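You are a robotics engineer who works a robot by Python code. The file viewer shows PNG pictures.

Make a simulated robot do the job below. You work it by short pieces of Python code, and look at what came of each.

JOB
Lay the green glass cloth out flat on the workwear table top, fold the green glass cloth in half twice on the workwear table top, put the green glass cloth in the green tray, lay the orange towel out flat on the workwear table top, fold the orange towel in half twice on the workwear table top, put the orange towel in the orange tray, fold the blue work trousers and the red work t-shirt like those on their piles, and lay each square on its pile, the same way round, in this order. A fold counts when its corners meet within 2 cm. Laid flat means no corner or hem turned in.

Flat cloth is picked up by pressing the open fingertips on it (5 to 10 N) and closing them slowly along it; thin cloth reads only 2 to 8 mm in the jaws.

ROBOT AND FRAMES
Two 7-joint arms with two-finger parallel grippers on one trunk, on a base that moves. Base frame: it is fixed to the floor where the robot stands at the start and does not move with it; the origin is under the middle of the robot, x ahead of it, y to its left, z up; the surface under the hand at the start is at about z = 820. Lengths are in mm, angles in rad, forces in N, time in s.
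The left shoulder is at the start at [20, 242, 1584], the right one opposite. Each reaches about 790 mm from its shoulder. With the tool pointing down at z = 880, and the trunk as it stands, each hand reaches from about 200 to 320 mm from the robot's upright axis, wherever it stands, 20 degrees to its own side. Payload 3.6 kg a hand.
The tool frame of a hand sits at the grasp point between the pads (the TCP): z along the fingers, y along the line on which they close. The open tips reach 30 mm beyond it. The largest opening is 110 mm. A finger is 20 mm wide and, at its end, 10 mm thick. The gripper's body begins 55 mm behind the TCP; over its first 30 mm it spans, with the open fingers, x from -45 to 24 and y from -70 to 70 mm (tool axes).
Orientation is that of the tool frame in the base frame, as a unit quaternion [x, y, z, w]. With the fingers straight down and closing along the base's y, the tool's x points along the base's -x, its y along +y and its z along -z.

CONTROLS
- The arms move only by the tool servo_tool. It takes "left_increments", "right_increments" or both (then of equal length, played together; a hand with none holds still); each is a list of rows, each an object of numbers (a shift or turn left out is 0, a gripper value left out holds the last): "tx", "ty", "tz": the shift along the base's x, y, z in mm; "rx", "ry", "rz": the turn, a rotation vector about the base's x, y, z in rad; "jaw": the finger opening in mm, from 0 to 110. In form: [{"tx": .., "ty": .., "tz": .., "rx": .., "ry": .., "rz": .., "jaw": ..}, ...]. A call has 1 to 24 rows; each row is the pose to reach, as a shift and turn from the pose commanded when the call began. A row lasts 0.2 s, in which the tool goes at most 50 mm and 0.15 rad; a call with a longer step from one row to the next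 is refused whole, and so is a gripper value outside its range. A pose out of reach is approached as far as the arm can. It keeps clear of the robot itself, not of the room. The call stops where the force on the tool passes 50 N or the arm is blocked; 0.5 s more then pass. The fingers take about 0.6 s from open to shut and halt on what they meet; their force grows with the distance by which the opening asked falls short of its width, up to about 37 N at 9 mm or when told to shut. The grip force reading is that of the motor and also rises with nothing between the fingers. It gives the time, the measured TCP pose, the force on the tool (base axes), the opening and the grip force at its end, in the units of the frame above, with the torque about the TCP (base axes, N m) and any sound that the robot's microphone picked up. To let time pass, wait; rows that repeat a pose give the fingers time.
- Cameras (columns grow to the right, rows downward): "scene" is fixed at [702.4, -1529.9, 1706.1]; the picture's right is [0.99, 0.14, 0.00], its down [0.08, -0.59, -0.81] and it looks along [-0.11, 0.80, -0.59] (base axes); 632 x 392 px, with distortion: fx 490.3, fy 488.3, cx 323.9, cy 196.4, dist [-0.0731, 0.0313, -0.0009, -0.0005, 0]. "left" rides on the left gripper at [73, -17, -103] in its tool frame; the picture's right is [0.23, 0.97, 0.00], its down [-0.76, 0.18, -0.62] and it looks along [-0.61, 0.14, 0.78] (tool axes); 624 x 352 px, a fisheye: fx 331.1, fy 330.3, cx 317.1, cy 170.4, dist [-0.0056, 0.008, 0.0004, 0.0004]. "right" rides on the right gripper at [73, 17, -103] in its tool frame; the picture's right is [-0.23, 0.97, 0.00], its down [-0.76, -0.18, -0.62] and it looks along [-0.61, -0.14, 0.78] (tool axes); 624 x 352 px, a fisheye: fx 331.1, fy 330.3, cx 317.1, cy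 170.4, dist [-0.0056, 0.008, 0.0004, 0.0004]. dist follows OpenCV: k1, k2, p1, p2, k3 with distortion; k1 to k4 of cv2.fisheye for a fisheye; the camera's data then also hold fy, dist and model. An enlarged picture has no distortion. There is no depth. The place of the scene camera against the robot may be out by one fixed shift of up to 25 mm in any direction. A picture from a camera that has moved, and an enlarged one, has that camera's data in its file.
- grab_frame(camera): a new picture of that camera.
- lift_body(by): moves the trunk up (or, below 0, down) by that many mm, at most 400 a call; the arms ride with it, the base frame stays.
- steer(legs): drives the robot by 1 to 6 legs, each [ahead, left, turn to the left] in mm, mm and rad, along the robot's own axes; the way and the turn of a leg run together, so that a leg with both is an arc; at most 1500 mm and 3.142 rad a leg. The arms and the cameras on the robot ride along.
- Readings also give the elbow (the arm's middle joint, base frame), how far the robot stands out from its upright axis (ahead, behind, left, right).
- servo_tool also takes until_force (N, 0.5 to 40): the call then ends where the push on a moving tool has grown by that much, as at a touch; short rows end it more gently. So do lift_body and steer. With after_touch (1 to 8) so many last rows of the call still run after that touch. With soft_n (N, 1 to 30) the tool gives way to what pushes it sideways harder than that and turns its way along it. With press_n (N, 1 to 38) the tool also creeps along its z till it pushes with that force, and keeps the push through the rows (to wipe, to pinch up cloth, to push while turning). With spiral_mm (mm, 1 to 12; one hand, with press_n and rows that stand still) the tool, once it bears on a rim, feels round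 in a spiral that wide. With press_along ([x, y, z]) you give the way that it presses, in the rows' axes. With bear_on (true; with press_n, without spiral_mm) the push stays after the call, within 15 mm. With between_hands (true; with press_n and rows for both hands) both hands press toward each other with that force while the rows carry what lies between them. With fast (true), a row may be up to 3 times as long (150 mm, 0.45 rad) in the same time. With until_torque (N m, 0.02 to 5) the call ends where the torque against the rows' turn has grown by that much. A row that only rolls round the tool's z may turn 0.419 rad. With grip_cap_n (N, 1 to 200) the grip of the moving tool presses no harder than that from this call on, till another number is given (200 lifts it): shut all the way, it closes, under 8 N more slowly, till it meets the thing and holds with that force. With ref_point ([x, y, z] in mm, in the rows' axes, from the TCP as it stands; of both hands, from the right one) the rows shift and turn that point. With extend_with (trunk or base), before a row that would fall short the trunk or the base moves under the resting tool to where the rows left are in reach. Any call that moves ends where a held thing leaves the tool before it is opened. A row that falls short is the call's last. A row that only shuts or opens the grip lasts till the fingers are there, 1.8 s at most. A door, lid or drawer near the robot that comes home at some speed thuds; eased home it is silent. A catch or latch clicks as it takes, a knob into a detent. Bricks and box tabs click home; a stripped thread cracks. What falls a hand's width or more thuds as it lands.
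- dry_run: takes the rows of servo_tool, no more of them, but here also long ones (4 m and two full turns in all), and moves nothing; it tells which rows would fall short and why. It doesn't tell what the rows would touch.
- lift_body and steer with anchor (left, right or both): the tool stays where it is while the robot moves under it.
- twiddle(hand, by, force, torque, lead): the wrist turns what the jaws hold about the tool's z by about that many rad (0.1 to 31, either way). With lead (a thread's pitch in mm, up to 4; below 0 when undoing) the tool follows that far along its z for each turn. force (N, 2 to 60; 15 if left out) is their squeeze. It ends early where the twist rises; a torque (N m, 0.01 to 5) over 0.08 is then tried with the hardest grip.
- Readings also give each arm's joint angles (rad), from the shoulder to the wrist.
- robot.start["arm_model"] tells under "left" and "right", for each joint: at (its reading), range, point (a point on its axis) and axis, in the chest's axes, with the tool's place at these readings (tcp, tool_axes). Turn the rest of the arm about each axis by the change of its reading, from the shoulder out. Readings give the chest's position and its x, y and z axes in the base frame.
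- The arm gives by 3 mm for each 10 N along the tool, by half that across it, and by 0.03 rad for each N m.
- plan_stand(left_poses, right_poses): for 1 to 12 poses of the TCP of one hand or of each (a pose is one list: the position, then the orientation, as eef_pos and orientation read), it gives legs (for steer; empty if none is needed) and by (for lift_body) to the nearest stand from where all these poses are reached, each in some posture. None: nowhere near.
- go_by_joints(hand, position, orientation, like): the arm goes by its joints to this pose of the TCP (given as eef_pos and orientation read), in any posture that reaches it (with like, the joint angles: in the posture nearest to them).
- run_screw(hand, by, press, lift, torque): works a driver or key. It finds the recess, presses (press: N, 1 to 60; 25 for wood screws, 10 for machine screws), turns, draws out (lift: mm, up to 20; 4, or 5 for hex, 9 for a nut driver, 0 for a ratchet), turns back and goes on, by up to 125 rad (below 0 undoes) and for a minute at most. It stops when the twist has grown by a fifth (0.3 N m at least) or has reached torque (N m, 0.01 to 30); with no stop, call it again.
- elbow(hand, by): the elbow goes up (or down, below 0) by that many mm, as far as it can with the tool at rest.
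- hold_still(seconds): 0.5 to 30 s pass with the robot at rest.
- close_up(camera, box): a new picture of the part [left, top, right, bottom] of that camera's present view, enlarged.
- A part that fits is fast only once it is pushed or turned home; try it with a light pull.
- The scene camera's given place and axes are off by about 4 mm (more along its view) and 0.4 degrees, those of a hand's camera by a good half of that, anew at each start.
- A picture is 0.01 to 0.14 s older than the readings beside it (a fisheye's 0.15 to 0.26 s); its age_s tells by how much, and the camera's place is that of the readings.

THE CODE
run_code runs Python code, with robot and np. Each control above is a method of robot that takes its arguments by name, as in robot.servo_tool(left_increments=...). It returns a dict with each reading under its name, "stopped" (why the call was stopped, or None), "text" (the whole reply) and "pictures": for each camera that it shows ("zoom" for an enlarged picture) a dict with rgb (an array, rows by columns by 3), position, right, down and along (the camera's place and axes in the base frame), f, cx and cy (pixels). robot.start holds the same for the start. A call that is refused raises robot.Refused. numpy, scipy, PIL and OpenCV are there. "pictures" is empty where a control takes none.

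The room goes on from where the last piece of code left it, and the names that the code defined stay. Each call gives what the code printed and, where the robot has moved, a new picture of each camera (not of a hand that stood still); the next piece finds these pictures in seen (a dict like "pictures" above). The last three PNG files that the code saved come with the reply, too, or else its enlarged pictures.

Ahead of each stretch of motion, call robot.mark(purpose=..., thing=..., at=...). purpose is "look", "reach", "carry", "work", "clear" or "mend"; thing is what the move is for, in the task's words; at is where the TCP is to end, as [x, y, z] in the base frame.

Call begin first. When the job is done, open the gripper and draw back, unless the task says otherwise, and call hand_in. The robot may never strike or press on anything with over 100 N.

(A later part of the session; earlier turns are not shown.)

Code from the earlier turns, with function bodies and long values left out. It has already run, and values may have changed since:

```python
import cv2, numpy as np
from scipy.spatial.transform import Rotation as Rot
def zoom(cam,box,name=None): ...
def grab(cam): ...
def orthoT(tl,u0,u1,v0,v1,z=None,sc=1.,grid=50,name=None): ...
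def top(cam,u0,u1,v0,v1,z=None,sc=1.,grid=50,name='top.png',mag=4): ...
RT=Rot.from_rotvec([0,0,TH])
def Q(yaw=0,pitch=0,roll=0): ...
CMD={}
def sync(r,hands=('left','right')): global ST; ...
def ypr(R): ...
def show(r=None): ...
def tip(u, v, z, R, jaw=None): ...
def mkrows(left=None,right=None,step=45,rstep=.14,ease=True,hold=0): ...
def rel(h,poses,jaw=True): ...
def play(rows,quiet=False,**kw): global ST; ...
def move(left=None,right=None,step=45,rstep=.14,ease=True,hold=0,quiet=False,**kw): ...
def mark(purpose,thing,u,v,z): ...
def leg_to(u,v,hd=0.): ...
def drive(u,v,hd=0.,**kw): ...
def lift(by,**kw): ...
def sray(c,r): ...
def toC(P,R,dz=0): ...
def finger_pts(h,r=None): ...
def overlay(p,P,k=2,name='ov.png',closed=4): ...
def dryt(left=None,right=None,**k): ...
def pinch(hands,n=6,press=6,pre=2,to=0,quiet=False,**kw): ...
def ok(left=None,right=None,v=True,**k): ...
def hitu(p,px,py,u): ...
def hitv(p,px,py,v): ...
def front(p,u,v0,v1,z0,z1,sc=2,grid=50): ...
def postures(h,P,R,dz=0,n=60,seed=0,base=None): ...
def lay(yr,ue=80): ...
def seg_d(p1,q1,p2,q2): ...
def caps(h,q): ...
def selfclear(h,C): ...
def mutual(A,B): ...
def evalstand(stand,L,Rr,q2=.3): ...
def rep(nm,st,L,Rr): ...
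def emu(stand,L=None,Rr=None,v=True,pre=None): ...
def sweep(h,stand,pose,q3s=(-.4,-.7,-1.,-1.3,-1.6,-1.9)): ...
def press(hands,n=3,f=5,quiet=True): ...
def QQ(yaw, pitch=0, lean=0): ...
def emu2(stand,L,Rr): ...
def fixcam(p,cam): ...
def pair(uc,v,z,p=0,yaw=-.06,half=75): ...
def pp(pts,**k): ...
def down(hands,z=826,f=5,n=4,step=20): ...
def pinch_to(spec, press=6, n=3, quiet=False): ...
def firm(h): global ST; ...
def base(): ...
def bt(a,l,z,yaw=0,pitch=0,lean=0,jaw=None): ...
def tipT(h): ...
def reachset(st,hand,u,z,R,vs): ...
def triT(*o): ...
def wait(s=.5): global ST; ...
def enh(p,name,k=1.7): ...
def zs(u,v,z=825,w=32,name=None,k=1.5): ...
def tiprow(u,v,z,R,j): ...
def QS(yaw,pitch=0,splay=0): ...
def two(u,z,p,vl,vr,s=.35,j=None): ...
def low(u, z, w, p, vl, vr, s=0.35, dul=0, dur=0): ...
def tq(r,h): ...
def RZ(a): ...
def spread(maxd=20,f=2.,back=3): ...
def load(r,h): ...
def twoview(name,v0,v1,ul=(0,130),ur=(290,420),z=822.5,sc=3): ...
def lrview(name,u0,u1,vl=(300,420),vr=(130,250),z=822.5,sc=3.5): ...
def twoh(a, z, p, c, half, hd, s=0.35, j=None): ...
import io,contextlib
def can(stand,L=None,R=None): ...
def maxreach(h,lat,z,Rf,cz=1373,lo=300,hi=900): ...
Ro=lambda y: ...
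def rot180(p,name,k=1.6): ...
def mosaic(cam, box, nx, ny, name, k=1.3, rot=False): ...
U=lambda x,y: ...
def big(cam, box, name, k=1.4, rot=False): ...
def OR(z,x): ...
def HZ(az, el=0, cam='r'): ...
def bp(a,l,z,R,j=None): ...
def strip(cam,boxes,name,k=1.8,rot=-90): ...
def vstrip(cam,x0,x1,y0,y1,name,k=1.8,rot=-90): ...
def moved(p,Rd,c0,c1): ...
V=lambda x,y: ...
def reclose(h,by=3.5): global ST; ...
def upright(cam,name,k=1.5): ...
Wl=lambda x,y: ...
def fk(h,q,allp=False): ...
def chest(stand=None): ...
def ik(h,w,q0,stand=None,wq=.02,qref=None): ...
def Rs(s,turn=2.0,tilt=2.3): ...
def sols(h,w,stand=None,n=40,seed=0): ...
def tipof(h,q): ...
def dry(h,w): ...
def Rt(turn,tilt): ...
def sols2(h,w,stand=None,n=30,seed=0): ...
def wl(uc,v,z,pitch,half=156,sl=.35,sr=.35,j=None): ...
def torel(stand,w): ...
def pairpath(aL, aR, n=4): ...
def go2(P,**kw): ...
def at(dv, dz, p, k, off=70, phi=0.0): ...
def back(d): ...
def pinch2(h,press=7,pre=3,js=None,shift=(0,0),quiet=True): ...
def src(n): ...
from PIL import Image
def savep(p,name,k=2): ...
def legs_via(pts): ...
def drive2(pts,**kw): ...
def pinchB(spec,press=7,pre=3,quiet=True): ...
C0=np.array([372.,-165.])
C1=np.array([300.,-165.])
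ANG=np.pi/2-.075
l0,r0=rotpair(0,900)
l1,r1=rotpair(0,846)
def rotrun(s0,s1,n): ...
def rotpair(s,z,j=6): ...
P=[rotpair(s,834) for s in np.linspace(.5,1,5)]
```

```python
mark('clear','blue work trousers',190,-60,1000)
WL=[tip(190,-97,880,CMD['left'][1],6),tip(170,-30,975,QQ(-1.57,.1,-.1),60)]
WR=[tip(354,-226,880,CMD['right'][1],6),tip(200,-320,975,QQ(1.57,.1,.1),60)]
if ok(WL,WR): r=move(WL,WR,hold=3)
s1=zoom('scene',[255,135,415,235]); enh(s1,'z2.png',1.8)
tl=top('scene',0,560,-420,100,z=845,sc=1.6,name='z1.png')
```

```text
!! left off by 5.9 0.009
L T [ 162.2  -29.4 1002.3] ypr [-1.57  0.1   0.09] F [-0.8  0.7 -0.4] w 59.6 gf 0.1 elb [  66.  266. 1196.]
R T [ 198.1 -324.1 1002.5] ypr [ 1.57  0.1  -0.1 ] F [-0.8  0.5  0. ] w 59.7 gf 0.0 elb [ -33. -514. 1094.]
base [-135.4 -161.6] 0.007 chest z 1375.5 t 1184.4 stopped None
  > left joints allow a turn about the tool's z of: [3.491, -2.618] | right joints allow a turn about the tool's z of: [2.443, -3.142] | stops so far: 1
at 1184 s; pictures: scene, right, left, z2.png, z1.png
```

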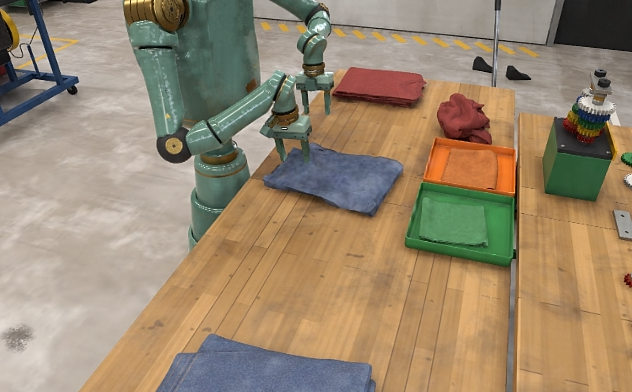

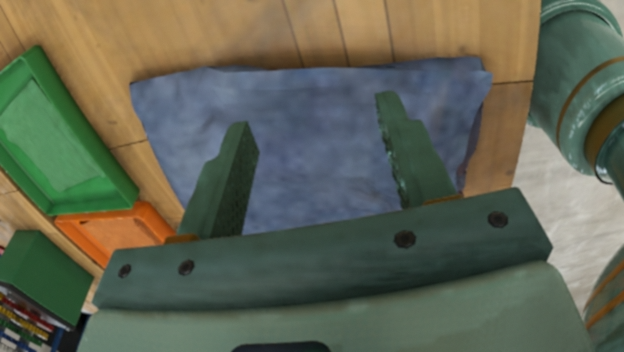

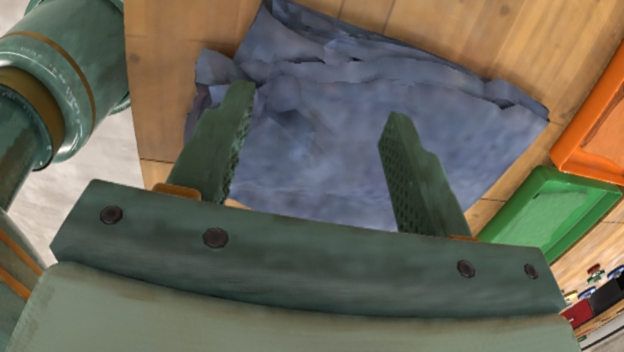

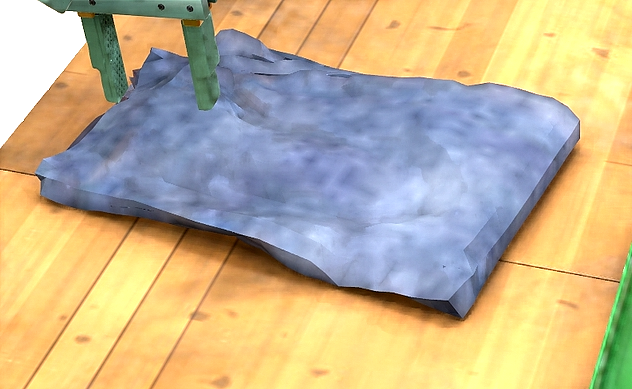

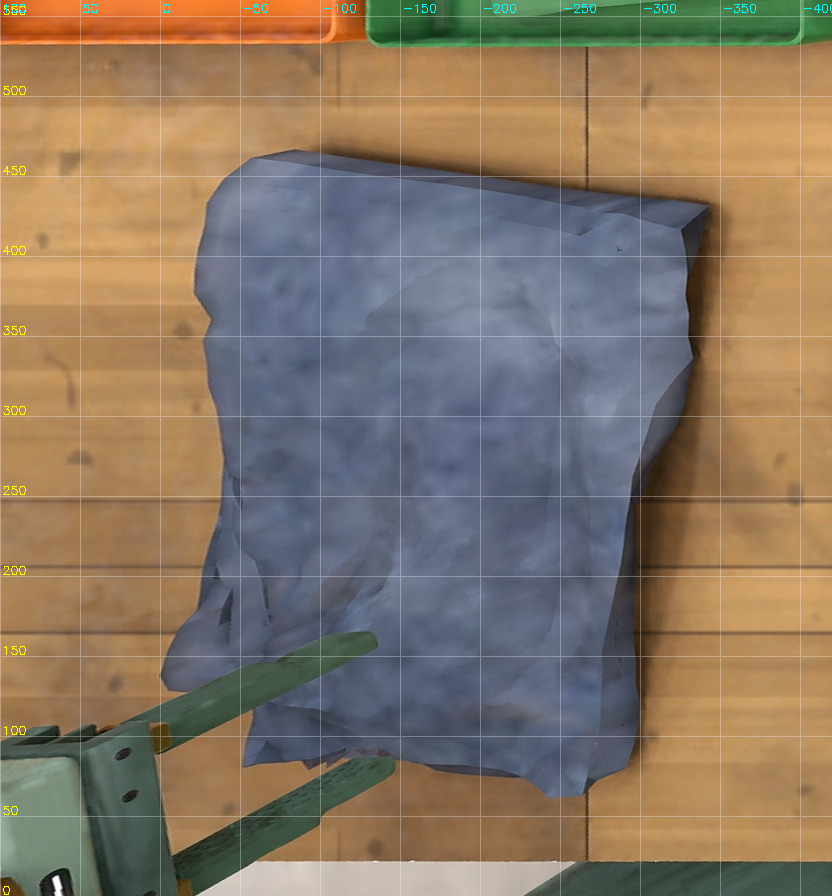

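```python
a=top('left',30,500,-360,30,z=845,sc=2,grid=50,name='z1.png',mag=2)
b=top('right',30,500,-360,30,z=845,sc=2,grid=50,name='z2.png',mag=2)
pl=zoom('left',[170,0,370,200]); enh(pl,'z3.png',2.0)
```

```text
at 1184 s; pictures: z1.png, z2.png, z3.png
```

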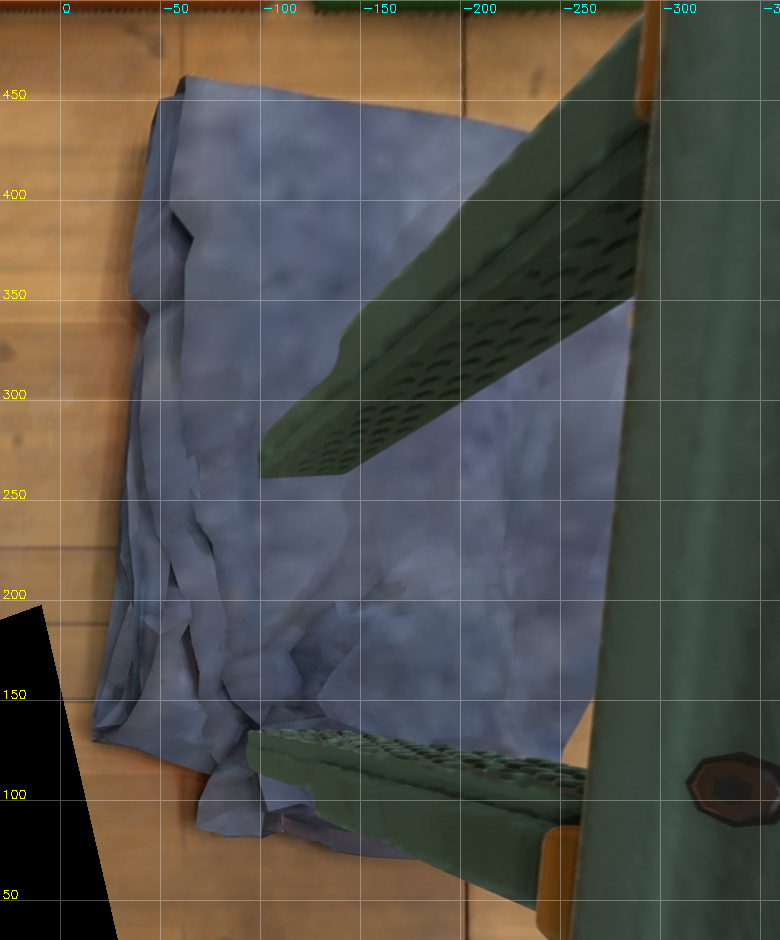

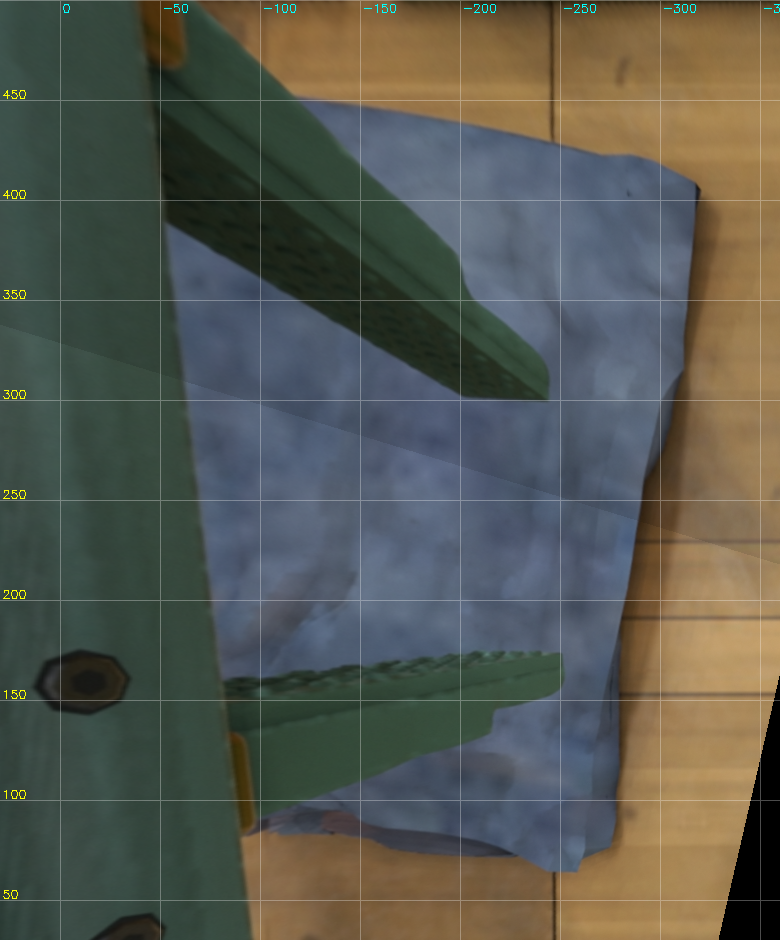

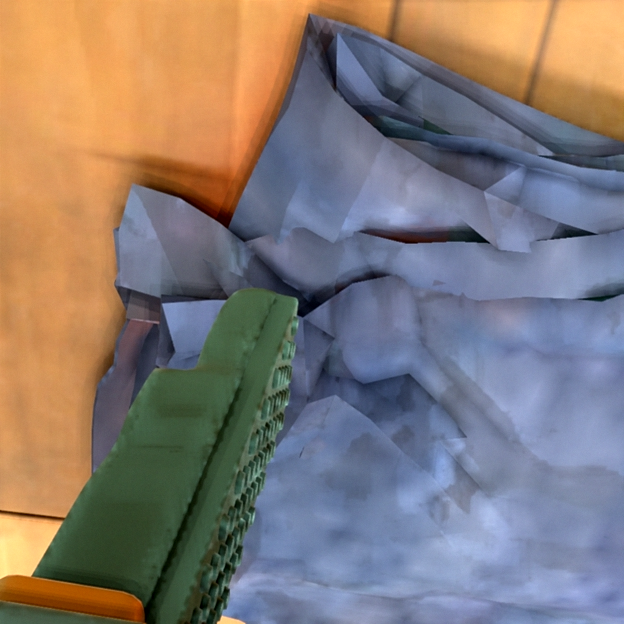

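```python
def stroke(h,u,v,du,dv,R,z0=846,f=3,pre=5,n=4,up=35,j=4):
    kw=lambda w:{'left' if h=='left' else 'right':w}
    r=move(**kw([tip(u,v,z0+up,R,j),tip(u,v,z0,R,j)]),quiet=True)
    p,R_=CMD[h]; d=RT.apply([du,dv,0.])
    r=play({h:[(p,R_,j)]*pre+[(p+d*k/n,R_,j) for k in range(1,n+1)]},True,press_n=f); print(load(r,h),tipT(h).round(1))
    p,R_=CMD[h]; return p,R_
R1=QQ(-1.57,.1,0)
mark('mend','blue work trousers',300,-62,868)
p,R_=stroke('left',300,-84,0,22,R1,z0=842)
r=move([(p+[0,0,30],R_,4)],quiet=True)
mark('mend','blue work trousers',108,-90,865)
p,R_=stroke('left',122,-120,-10,28,QQ(-1.57,0,0),z0=842,up=45)
r=move([(p+[0,0,40],R_,4),tip(170,-50,960,QQ(-1.57,.1,-.1),80)],hold=3)
a=top('left',30,500,-300,30,z=845,sc=2,grid=50,name='z1.png',mag=2)
pl=zoom('left',[170,0,370,200]); enh(pl,'z3.png',2.0)
```

```text
left: Fz -2.2 y-load -20 tipz 840.24 roll 0.096 w 3.2 [300.4 -59.7 840.2]
left: Fz -1.8 y-load 26 tipz 843.10 roll 0.006 w 3.2 [112.7 -93.7 843.1]
L T [166.3 -45.7 988.2] ypr [-1.57  0.09  0.1 ] F [0.4 0.9 0.3] w 80.2 gf 0.0 elb [  66.  249. 1180.]
R T [ 198.1 -323.9 1002.5] ypr [ 1.57  0.1  -0.1 ] F [ 0.4  1.1 -0.7] w 59.7 gf 0.2 elb [ -33. -514. 1094.]
base [-135.4 -161.6] 0.007 chest z 1376.1 t 1194.9 stopped None
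  > left joints allow a turn about the tool's z of: [3.491, -3.142] | stops so far: 1
at 1195 s; pictures: scene, left, z1.png, z3.png
```

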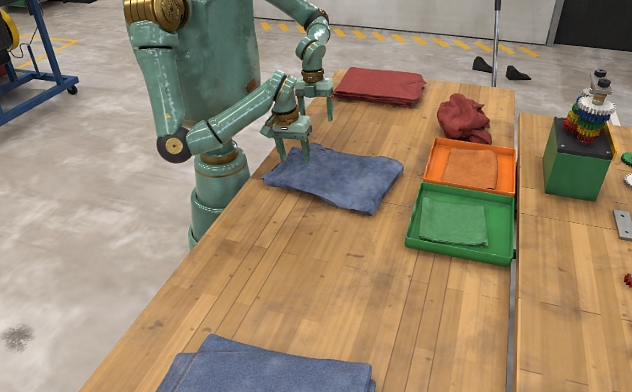

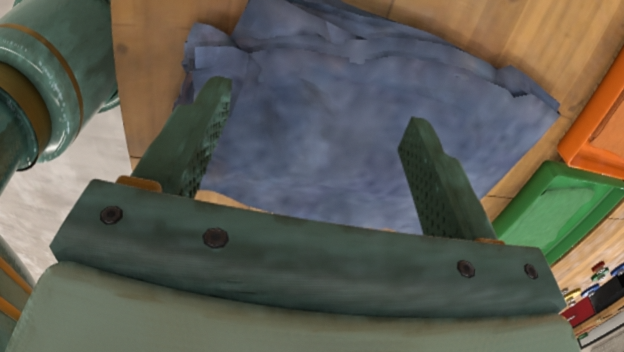

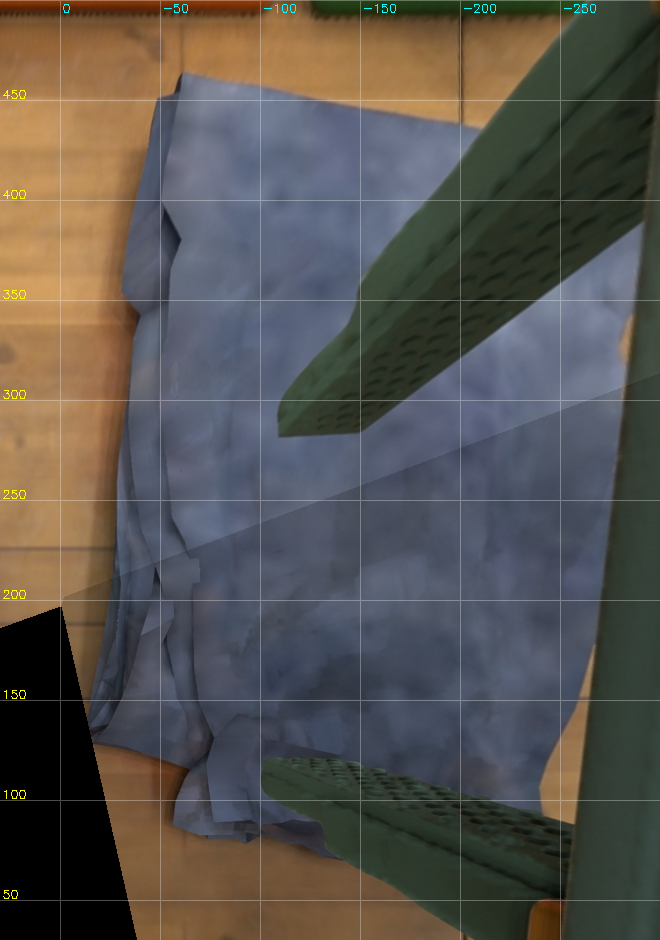

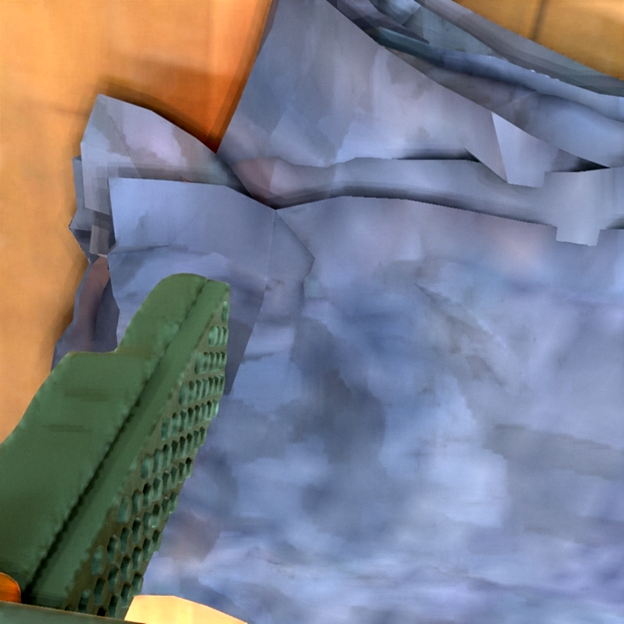

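```python
mark('reach','blue work trousers',240,-95,868)
r=drive(-325,-165,0)
RL=QQ(-1.57,.4,-.1); RR=QQ(1.57,.4,.1)
a0,b0=np.array([245.,-92.]),np.array([222.,-245.])
WL=[tip(*a0,890,RL,4),tip(*a0,840,RL,4)]; WR=[tip(*b0,890,RR,4),tip(*b0,836,RR,4)]
if ok(WL+[tip(*a0,828,RL)],WR+[tip(*b0,826,RR)]):
    r=move(WL,WR,quiet=True)
    r=press(['left','right'],n=7,f=13); print(load(r,'left'),load(r,'right'))
```

```text
L T [-19.1 -51.6 989. ] ypr [-1.58  0.1   0.1 ] F [ 0.5 -0.2 -0.5] w 80.2 gf 0.0 elb [-117.  245. 1180.]
R T [  10.7 -328.7 1001.4] ypr [ 1.56  0.1  -0.1 ] F [-0.3  0.5  1. ] w 59.7 gf 0.1 elb [-221. -519. 1092.]
base [-328.7 -165. ] -0.006 chest z 1376.5 t 1197.0 stopped None
  > stops so far: 1
left: Fz -8.7 y-load -14 tipz 838.83 roll 0.389 w 3.9 right: Fz -6.7 y-load 25 tipz 829.59 roll -0.393 w 3.3
at 1201 s; pictures: scene, right, left
```

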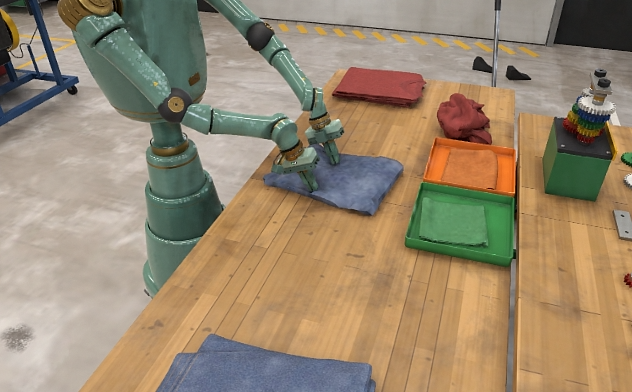

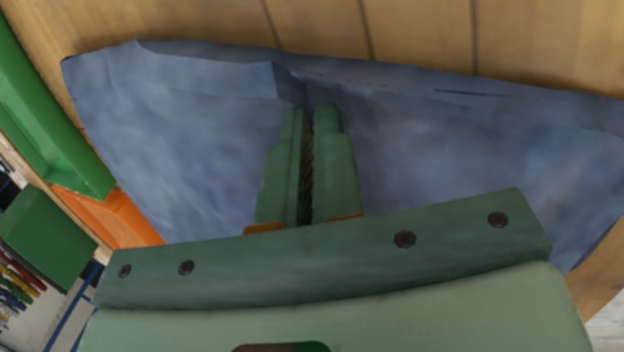

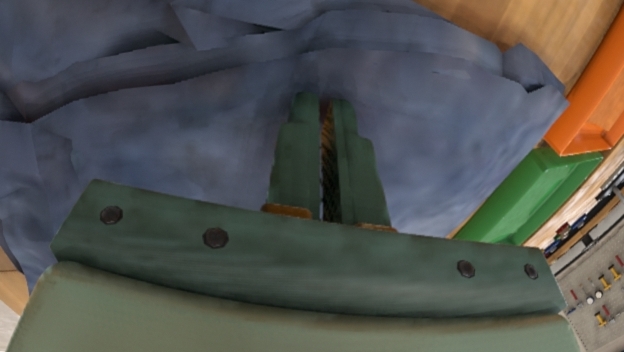

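```python
mark('carry','blue work trousers',80,-92,866)
tl_,tr_=tipT('left'),tipT('right'); c=(tl_[:2]+tr_[:2])/2; d=(tl_[:2]-tr_[:2])/2
rows={'left':[],'right':[]}
for s in [0,0,0]+list(np.linspace(0,1,11)[1:]):
    a=.14*s; M=np.array([[np.cos(a),-np.sin(a)],[np.sin(a),np.cos(a)]]); cc=c+np.array([-140*s,0])
    rows['left'].append(tip(*(cc+M@d),tl_[2],RZ(a)*RL if False else Rot.from_rotvec([0,0,a])*RL,4.)); rows['right'].append(tip(*(cc-M@d),tr_[2],Rot.from_rotvec([0,0,a])*RR,4.))
r=play(rows,False,press_n=13); print(load(r,'left'),load(r,'right'))
tl=top('scene',-120,400,-420,100,z=840,sc=1.6,name='z1.png')
```

```text
L T [101.  -92.6 863.2] ypr [-1.43  0.11  0.43] F [11.7  1.1 39.9] w 0.6 gf 0.0 elb [-128.  147. 1117.]
R T [  97.3 -247.3  855.3] ypr [ 1.71  0.1  -0.43] F [ 8.9 -0.4 33.6] w 0.9 gf 0.0 elb [-188. -467. 1089.]
base [-328.5 -165. ] -0.006 chest z 1377.4 t 1204.1 stopped None
  > left joints allow a turn about the tool's z of: [4.014, -2.443] | right joints allow a turn about the tool's z of: [1.396, -3.665] | stops so far: 1
left: Fz -31.0 y-load -11 tipz 836.15 roll 0.419 w 0.6 right: Fz -26.9 y-load 11 tipz 828.14 roll -0.412 w 0.9
at 1204 s; pictures: scene, right, left, z1.png
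```

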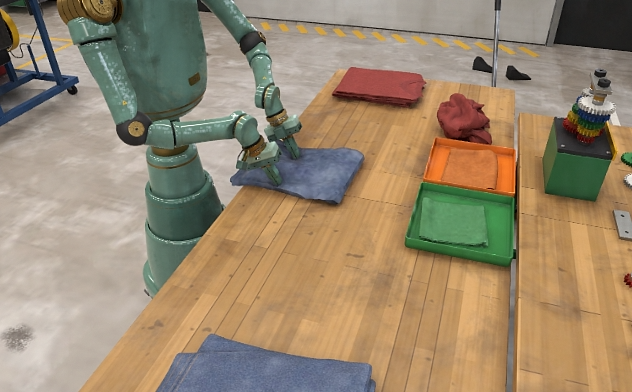

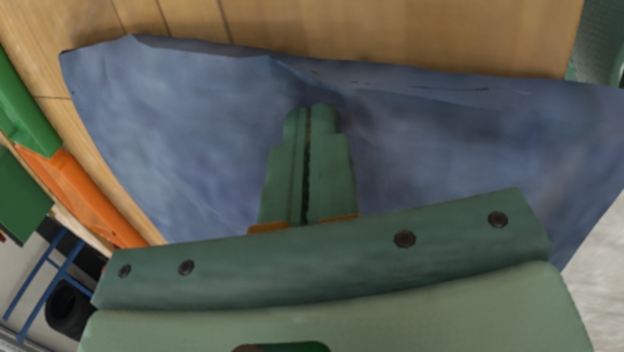

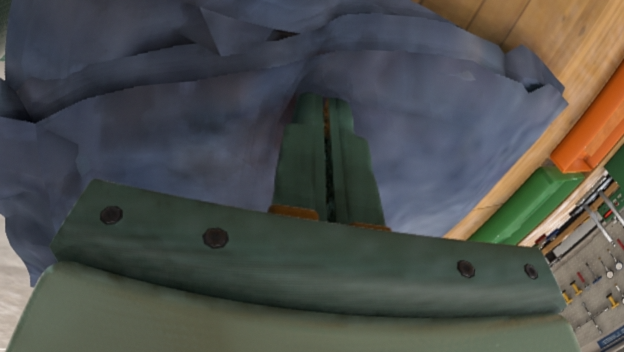

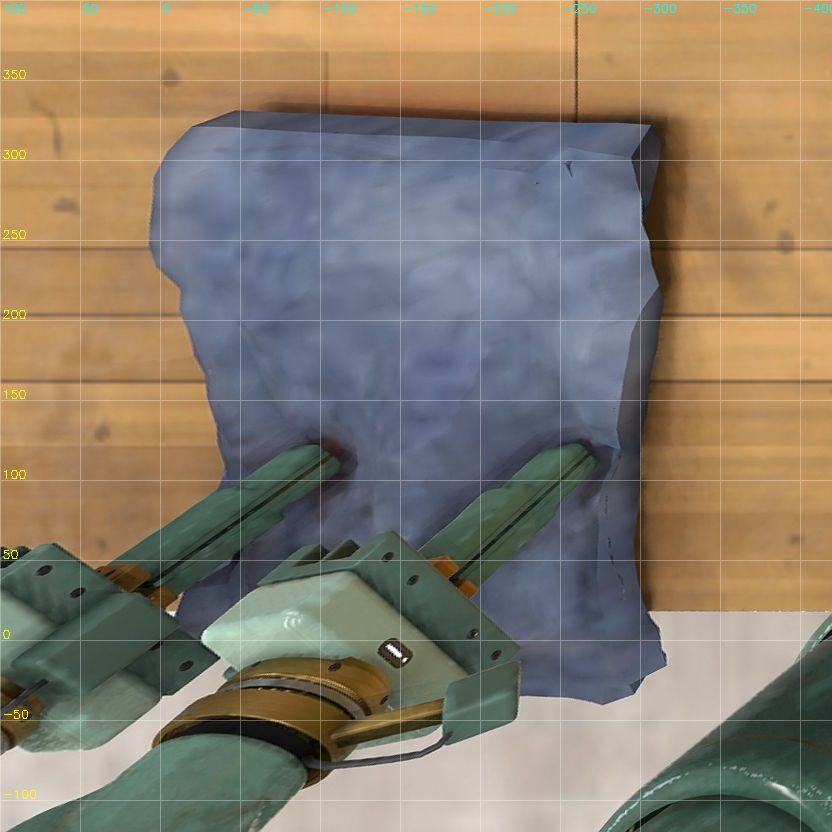

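```python
pL,RL_=CMD['left']; pR,RR_=CMD['right']
r=move([(pL+RT.apply([-2,0,6]),RL_,4),(pL+RT.apply([-24,0,6]),RL_,4)],[(pR+RT.apply([-2,0,5]),RR_,4),(pR+RT.apply([-24,0,5]),RR_,4)],step=10)
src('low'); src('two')
def low2(u,z,w,p,vl,vr,s=.15,dul=0,dur=0):
    # as low(), cameras outward; s>0 puts the wrists outward
    uc,zc=u+w/2*np.cos(p),z+w/2*np.sin(p)
    return tip(uc+dul,vl,zc,QS(-1.57,p,-s),w),tip(uc+dur,vr,zc,QS(1.57,p,s),w)
pL,RL_=CMD['left']; pR,RR_=CMD['right']
a,b=low2(-75,830,80,.7,-88,-195,.25)
WL=[(pL+[0,0,45],RL_,20),tip(20,-80,900,QS(-1.57,.55,-.2),60),a]; WR=[(pR+[0,0,50],RR_,20),tip(20,-215,900,QS(1.57,.55,.2),60),b]
print(ok(WL,WR))
```

```text
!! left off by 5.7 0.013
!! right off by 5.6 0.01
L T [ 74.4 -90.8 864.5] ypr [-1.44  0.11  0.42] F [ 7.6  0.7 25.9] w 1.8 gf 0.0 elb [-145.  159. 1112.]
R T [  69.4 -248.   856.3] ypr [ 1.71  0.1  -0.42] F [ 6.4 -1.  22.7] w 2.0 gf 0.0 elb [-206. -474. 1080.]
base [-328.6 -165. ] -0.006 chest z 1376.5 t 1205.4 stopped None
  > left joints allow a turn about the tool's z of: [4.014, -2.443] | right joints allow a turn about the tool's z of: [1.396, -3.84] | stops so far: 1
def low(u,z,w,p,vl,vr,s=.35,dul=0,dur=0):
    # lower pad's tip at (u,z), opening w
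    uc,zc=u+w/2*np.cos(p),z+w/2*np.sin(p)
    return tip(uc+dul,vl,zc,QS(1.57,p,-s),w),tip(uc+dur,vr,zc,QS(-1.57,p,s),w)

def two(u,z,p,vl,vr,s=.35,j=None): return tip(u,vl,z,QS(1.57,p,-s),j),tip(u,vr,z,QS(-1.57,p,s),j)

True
at 1206 s; pictures: scene, right, left
```

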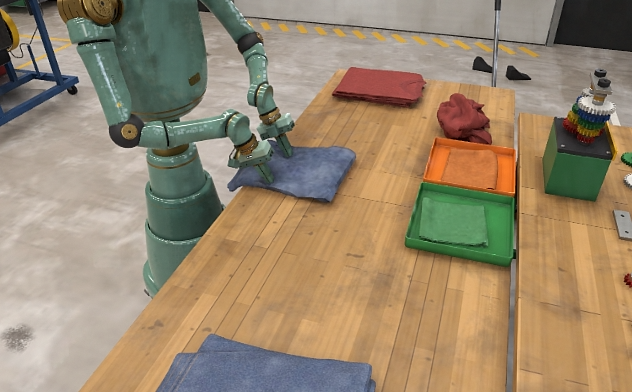

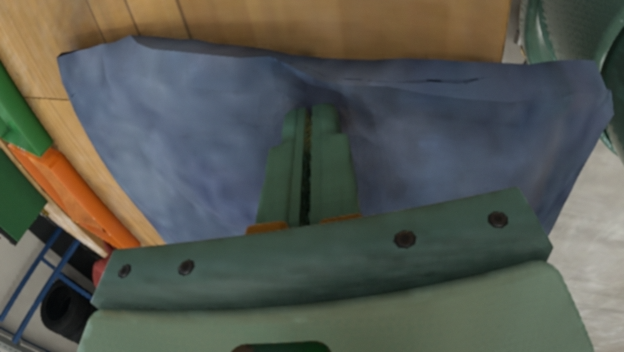

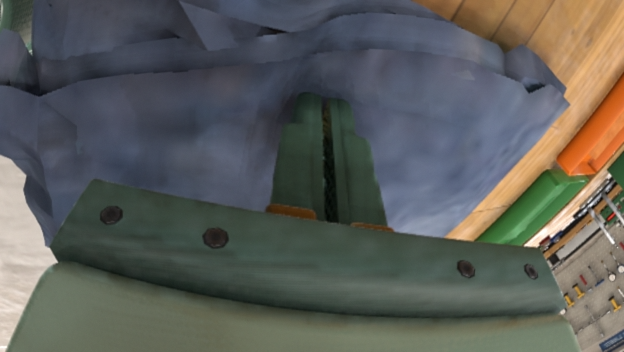

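```python
mark('reach','blue work trousers',-40,-70,925)
WL=[(pL+[0,0,45],RL_,20),tip(0,-60,905,QS(-1.57,.45,-.25),80)]; WR=[(pR+[0,0,50],RR_,20),tip(0,-245,905,QS(1.57,.45,.25),80)]
if ok(WL,WR): r=move(WL,WR,hold=3)
a=top('left',-120,120,-300,30,z=830,sc=3,grid=25,name='z1.png',mag=2)
b=top('right',-120,120,-330,0,z=830,sc=3,grid=25,name='z2.png',mag=2)
s1=zoom('scene',[220,150,290,200]); enh(s1,'z3.png',1.8)
```

```text
!! left off by 13.2 0.027
!! right off by 9.7 0.021
L T [-18.8 -51.5 919.6] ypr [-1.67  0.22  0.44] F [ 0.2 -0.3  0.2] w 79.9 gf 0.2 elb [-198.  259. 1141.]
R T [ -16.1 -255.1  922.5] ypr [ 1.68  0.22 -0.44] F [-0.2  0.2  0.2] w 80.0 gf 0.1 elb [-275. -520. 1085.]
base [-328.6 -165. ] -0.006 chest z 1376.0 t 1207.8 stopped None
  > left joints allow a turn about the tool's z of: [4.189, -3.316] | right joints allow a turn about the tool's z of: [1.571, -4.189] | stops so far: 1
at 1208 s; pictures: scene, right, left, z1.png, z2.png, z3.png
```

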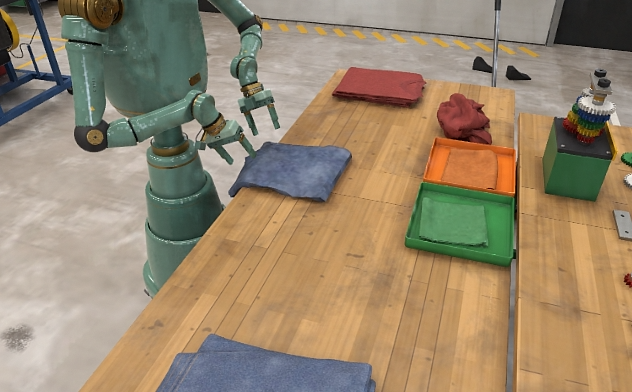

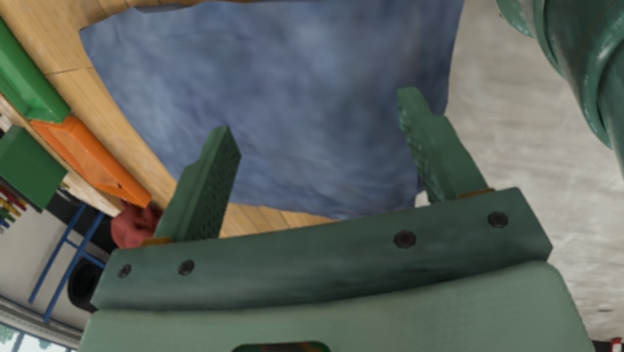

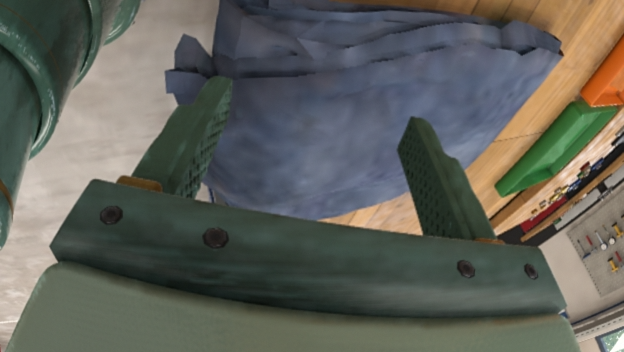

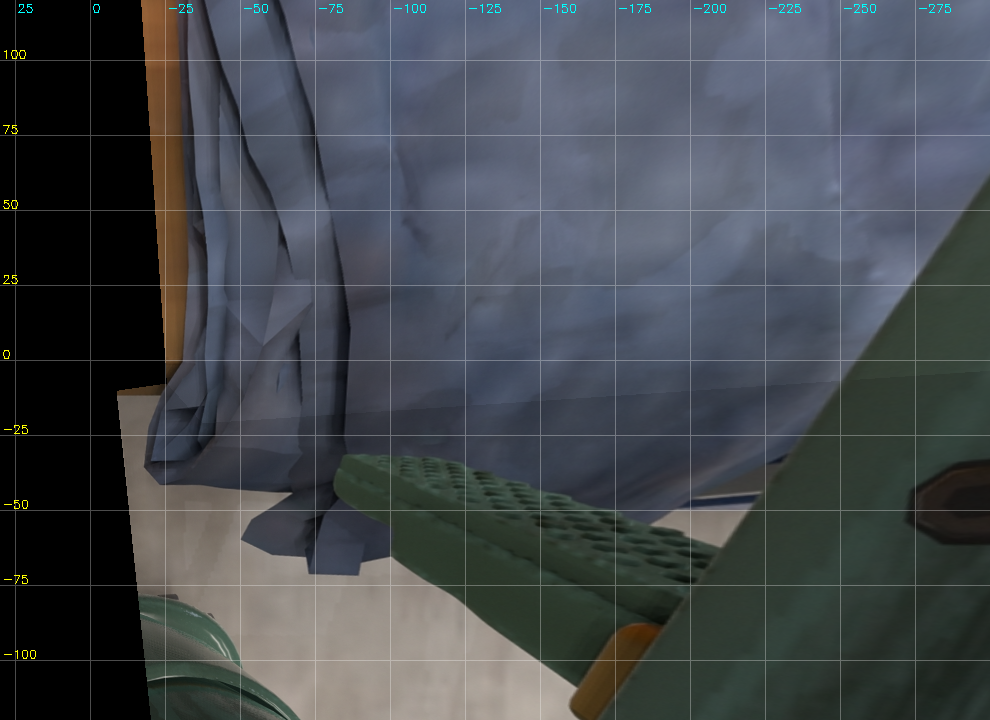

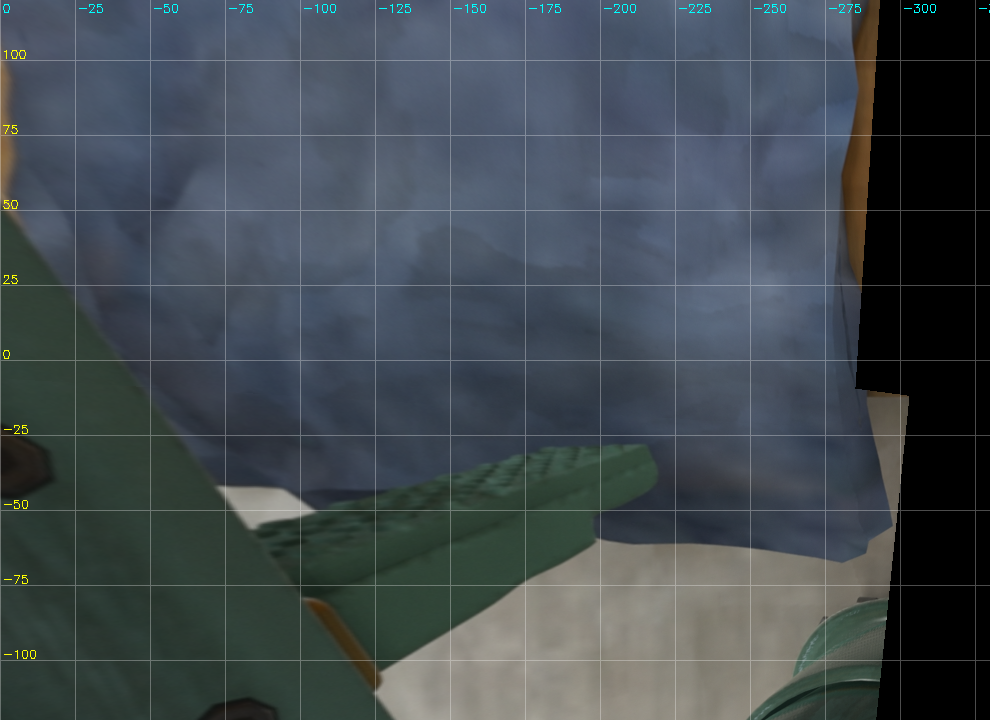

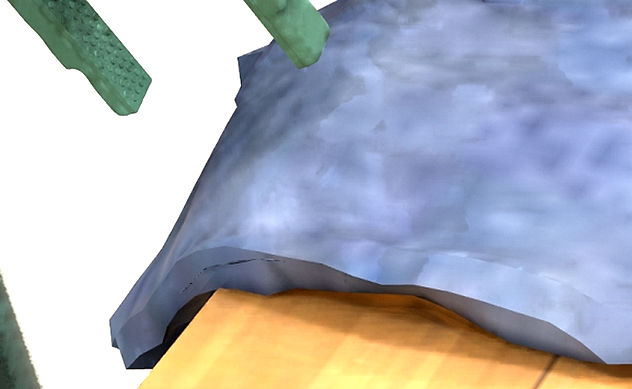

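```python
VL,VR=-92,-190
def sc(u,z,w,p=1.15,s=.35): return low2(u,z,w,p,VL,VR,s)
S=[sc(-98,770,100),sc(-60,772,100),sc(-30,781,92),sc(-10,797,72),sc(-8,812,36),sc(-8,820,16)]
for bu in (-380,-430,-480):
    with contextlib.redirect_stdout(io.StringIO()) as f: emu2((bu,-141,0,1376),[a for a,b in S],[b for a,b in S])
    print(f.getvalue())
def pk(u,v,z,p,s=.35,j=None,yaw=0):
    A=Rot.from_rotvec([0,0,yaw]); d=49*np.array([-np.sin(yaw),np.cos(yaw)])
    return tip(u+d[0],v+d[1],z,A*QS(-1.57,p,-s),j),tip(u-d[0],v-d[1],z,A*QS(1.57,p,s),j)
Lay=[pk(520,-975,1190,.7),pk(430,-975,1090,.75),pk(330,-975,990,.9),pk(250,-975,900,1.05),pk(215,-975,878,1.1)]
for st in [(-140,-850,0,1376),(-140,-850,-.2,1376),(-230,-950,0,1376),(-230,-850,-.2,1376)]:
    with contextlib.redirect_stdout(io.StringIO()) as f: emu2(st,[a for a,b in Lay],[b for a,b in Lay])
    print(f.getvalue())
```

```text
(-380, -141, 0, 1376) every row is in reach;

(-430, -141, 0, 1376) every row is in reach;

(-480, -141, 0, 1376) every row is in reach;

(-140, -850, 0, 1376) every row is in reach;

(-140, -850, -0.2, 1376) every row is in reach;

(-230, -950, 0, 1376) every row is in reach;

(-230, -850, -0.2, 1376) right hand would fall short: row 1 (row 1: the arm is stretched; short by 38.0 mm and 0.035 rad
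at 1208 s; pictures: scene
```

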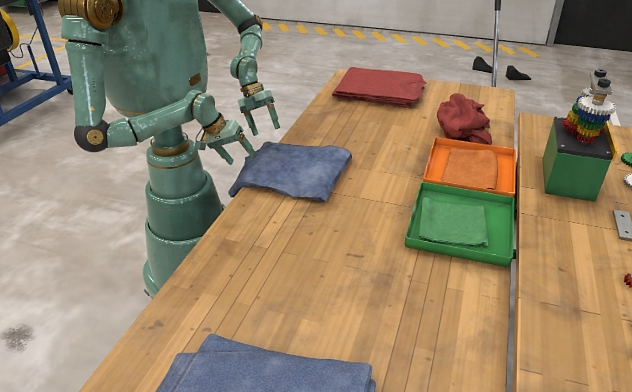

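```python
mark('reach','blue work trousers',-50,-92,820)
r=drive(-400,-141,0)
P=[low2(-125,815,100,.85,-75,-207,.3),sc(-100,770,100)]
r=go2(P,hold=3)
pl=grab('left'); pr=grab('right')
upright('left','z1.png'); upright('right','z2.png')
s1=zoom('scene',[205,150,275,215]); enh(s1,'z3.png',1.8)
```

```text
L T [-90.8 -27.  918.6] ypr [-1.67  0.22  0.44] F [0.2 0.2 0.5] w 79.9 gf 0.1 elb [-269.  283. 1144.]
R T [ -86.1 -228.5  920.6] ypr [ 1.68  0.22 -0.44] F [-0.2  0.1 -0.2] w 80.0 gf 0.1 elb [-345. -498. 1084.]
base [-396.8 -149.8] 0.003 chest z 1376.5 t 1209.5 stopped None
  > stops so far: 1
L T [-107.   -83.   827.2] ypr [-1.89  0.14  1.17] F [0.  0.9 0.1] w 100.0 gf 0.0 elb [-335.  199. 1081.]
R T [-106.4 -201.4  828.9] ypr [ 1.89  0.14 -1.17] F [-0.8  0.9 -0.2] w 99.8 gf 0.0 elb [-415. -447. 1073.]
base [-396.7 -149.9] 0.003 chest z 1376.7 t 1211.7 stopped None
  > left joints allow a turn about the tool's z of: [4.538, -2.269] | right joints allow a turn about the tool's z of: [2.269, -4.363] | stops so far: 1
at 1212 s; pictures: scene, right, left, z1.png, z2.png, z3.png
```

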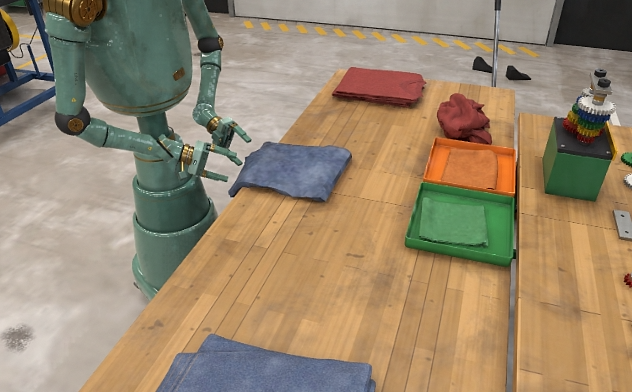

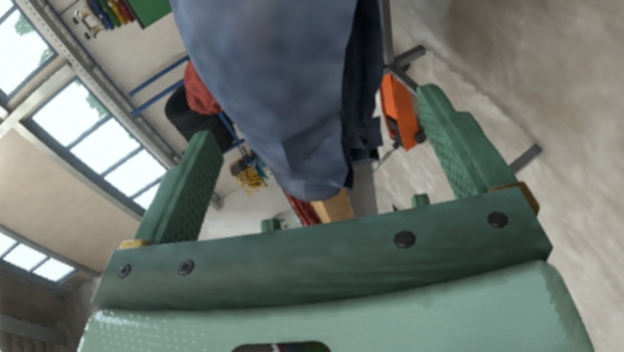

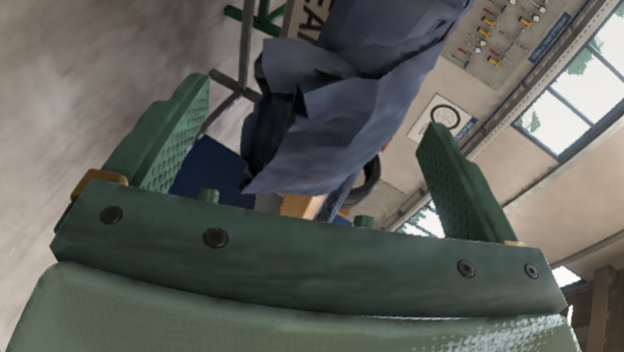

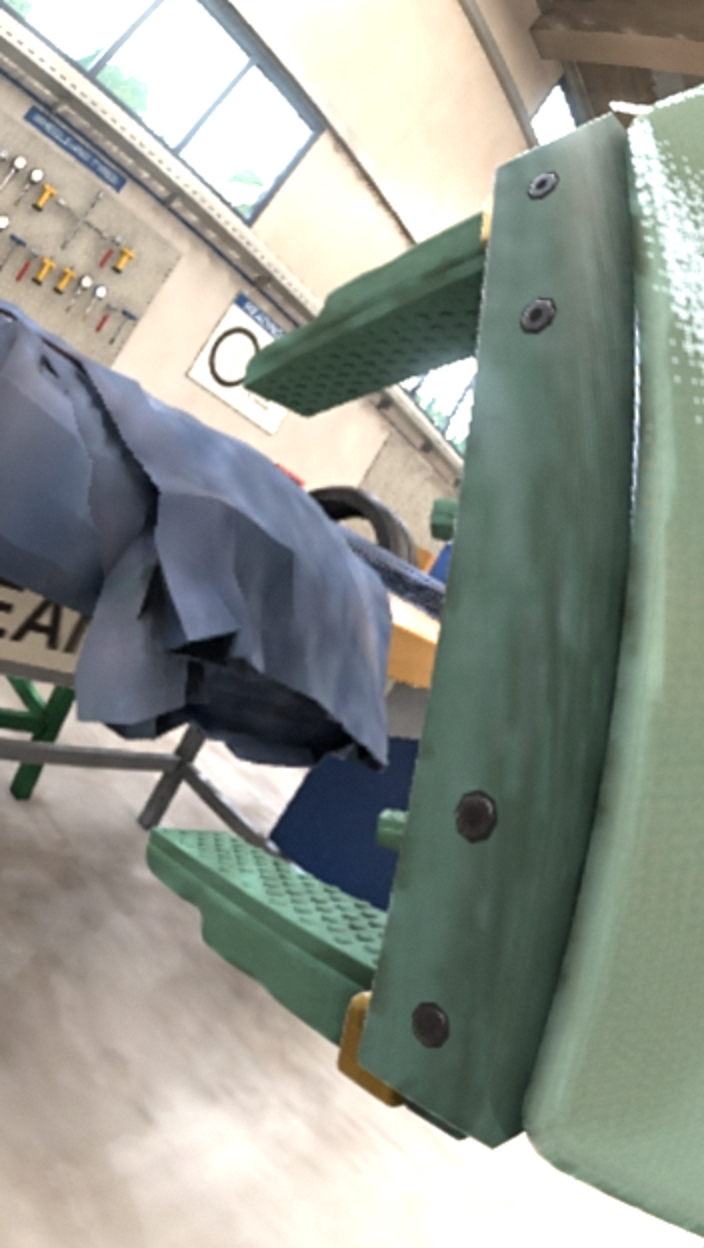

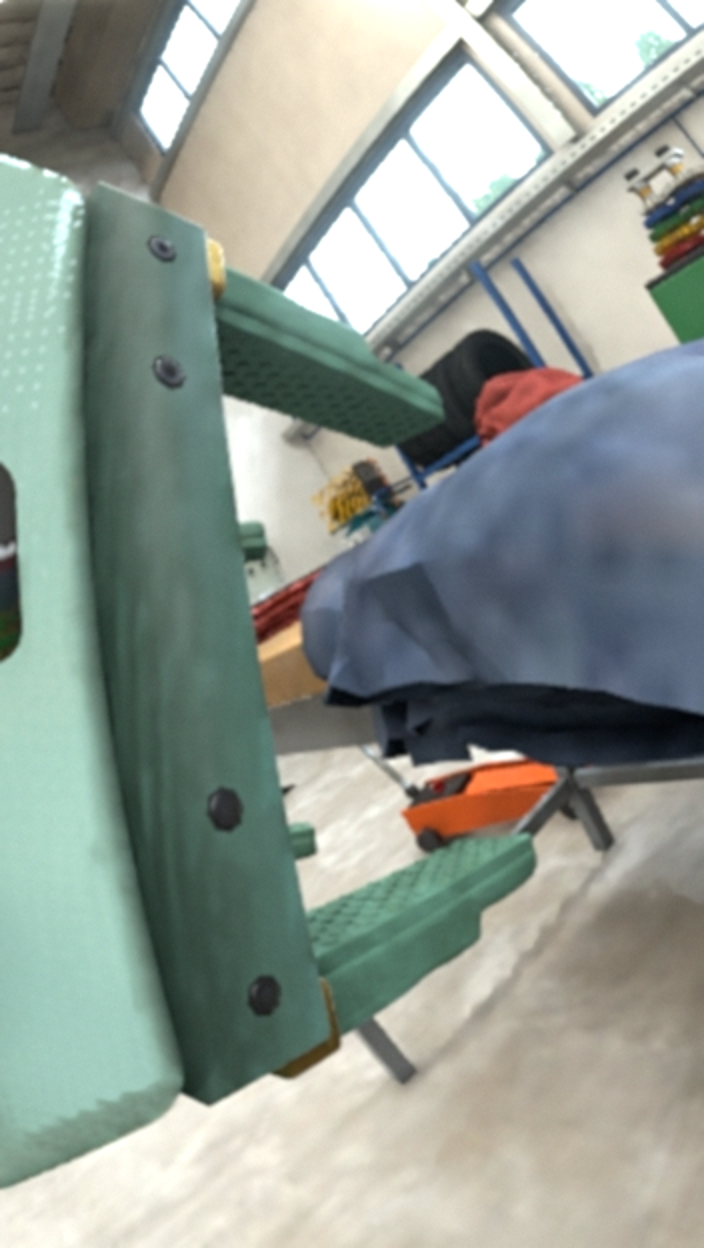

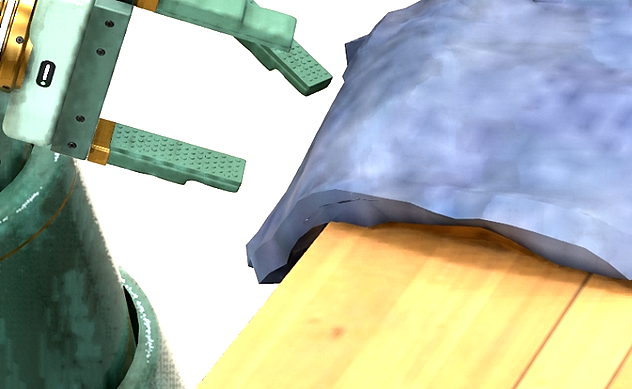

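```python
for px in ((263,40),(255,62),(243,130),(243,192),(302,88)):
    print('L',px,[hitu(pl,*px,u).round() for u in (-40,-55,-70)])
for px in ((380,120),(381,145),(376,160),(349,186),(383,70)):
    print('R',px,[hitu(pr,*px,u).round() for u in (-40,-55,-70)])
print(triT((pl,263,40),(pr,380,118)),triT((pl,302,88),(pr,349,186)),triT((pl,243,192),(s1,250,262)))
```

```text
L (263, 40) [array([ -40., -100.,  759.]), array([-55., -86., 768.]), array([-70., -73., 777.])]
L (255, 62) [array([ -40., -119.,  755.]), array([ -55., -104.,  764.]), array([-70., -88., 774.])]
L (243, 130) [array([ -40., -197.,  749.]), array([ -55., -173.,  759.]), array([ -70., -149.,  769.])]
L (243, 192) [array([ -40., -307.,  752.]), array([ -55., -271.,  762.]), array([ -70., -235.,  772.])]
L (302, 88) [array([ -40., -120.,  790.]), array([ -55., -105.,  796.]), array([-70., -89., 801.])]
R (380, 120) [array([ -40., -105.,  759.]), array([ -55., -127.,  768.]), array([ -70., -149.,  777.])]
R (381, 145) [array([-40., -72., 760.]), array([-55., -97., 769.]), array([ -70., -123.,  778.])]
R (376, 160) [array([-40., -54., 767.]), array([-55., -81., 775.]), array([ -70., -109.,  783.])]
R (349, 186) [array([-40., -38., 798.]), array([-55., -67., 802.]), array([-70., -96., 807.])]
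R (383, 70) [array([ -40., -154.,  753.]), array([ -55., -170.,  762.]), array([ -70., -187.,  772.])]
(array([ -36.5, -102.6,  756.6]), array([0.1, 0.1])) (array([-67.9, -90.4, 803.6]), array([2.7, 2.7])) (array([ -59.7, -265.5,  764.3]), array([2.3, 2.3]))
at 1212 s; pictures: none, as the robot has not moved
```

```python
for px in ((318,45),(345,10),(380,5),(420,30)):
    print('L',px,[hitv(pl,*px,v).round() for v in (-30,-60,-90)])
for p_ in (1.7,1.9,2.1):
    for s in (.35,.5):
        P=[sc(-100,740,110,1.5,s),sc(-60,742,110,p_,s),sc(-12,762,110,p_,s),sc(-28,800,90,p_,s),sc(-10,816,40,1.6,s)]
        print(p_,s,ok([a for a,b in P],[b for a,b in P],v=False))
pz=zoom('left',[220,0,420,200]); a=np.clip(pz['rgb']*2.2,0,255).astype(np.uint8); Image.fromarray(a).rotate(90,expand=True).save('z1.png')
pz2=zoom('right',[250,0,450,200]); a=np.clip(pz2['rgb']*2.5,0,255).astype(np.uint8); Image.fromarray(a).rotate(-90,expand=True).save('z2.png')
```

```text
L (318, 45) [array([-110.,  -30.,  818.]), array([-72., -60., 804.]), array([-33., -90., 790.])]
L (345, 10) [array([-88., -30., 815.]), array([-36., -60., 800.]), array([ 15., -90., 785.])]
L (380, 5) [array([-74., -30., 822.]), array([-14., -60., 811.]), array([ 46., -90., 800.])]
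L (420, 30) [array([-76., -30., 838.]), array([-18., -60., 836.]), array([ 40., -90., 834.])]
1.7 0.35 False
1.7 0.5 False
1.9 0.35 False
1.9 0.5 False
2.1 0.35 False
2.1 0.5 False
at 1212 s; pictures: scene, z1.png, z2.png
```

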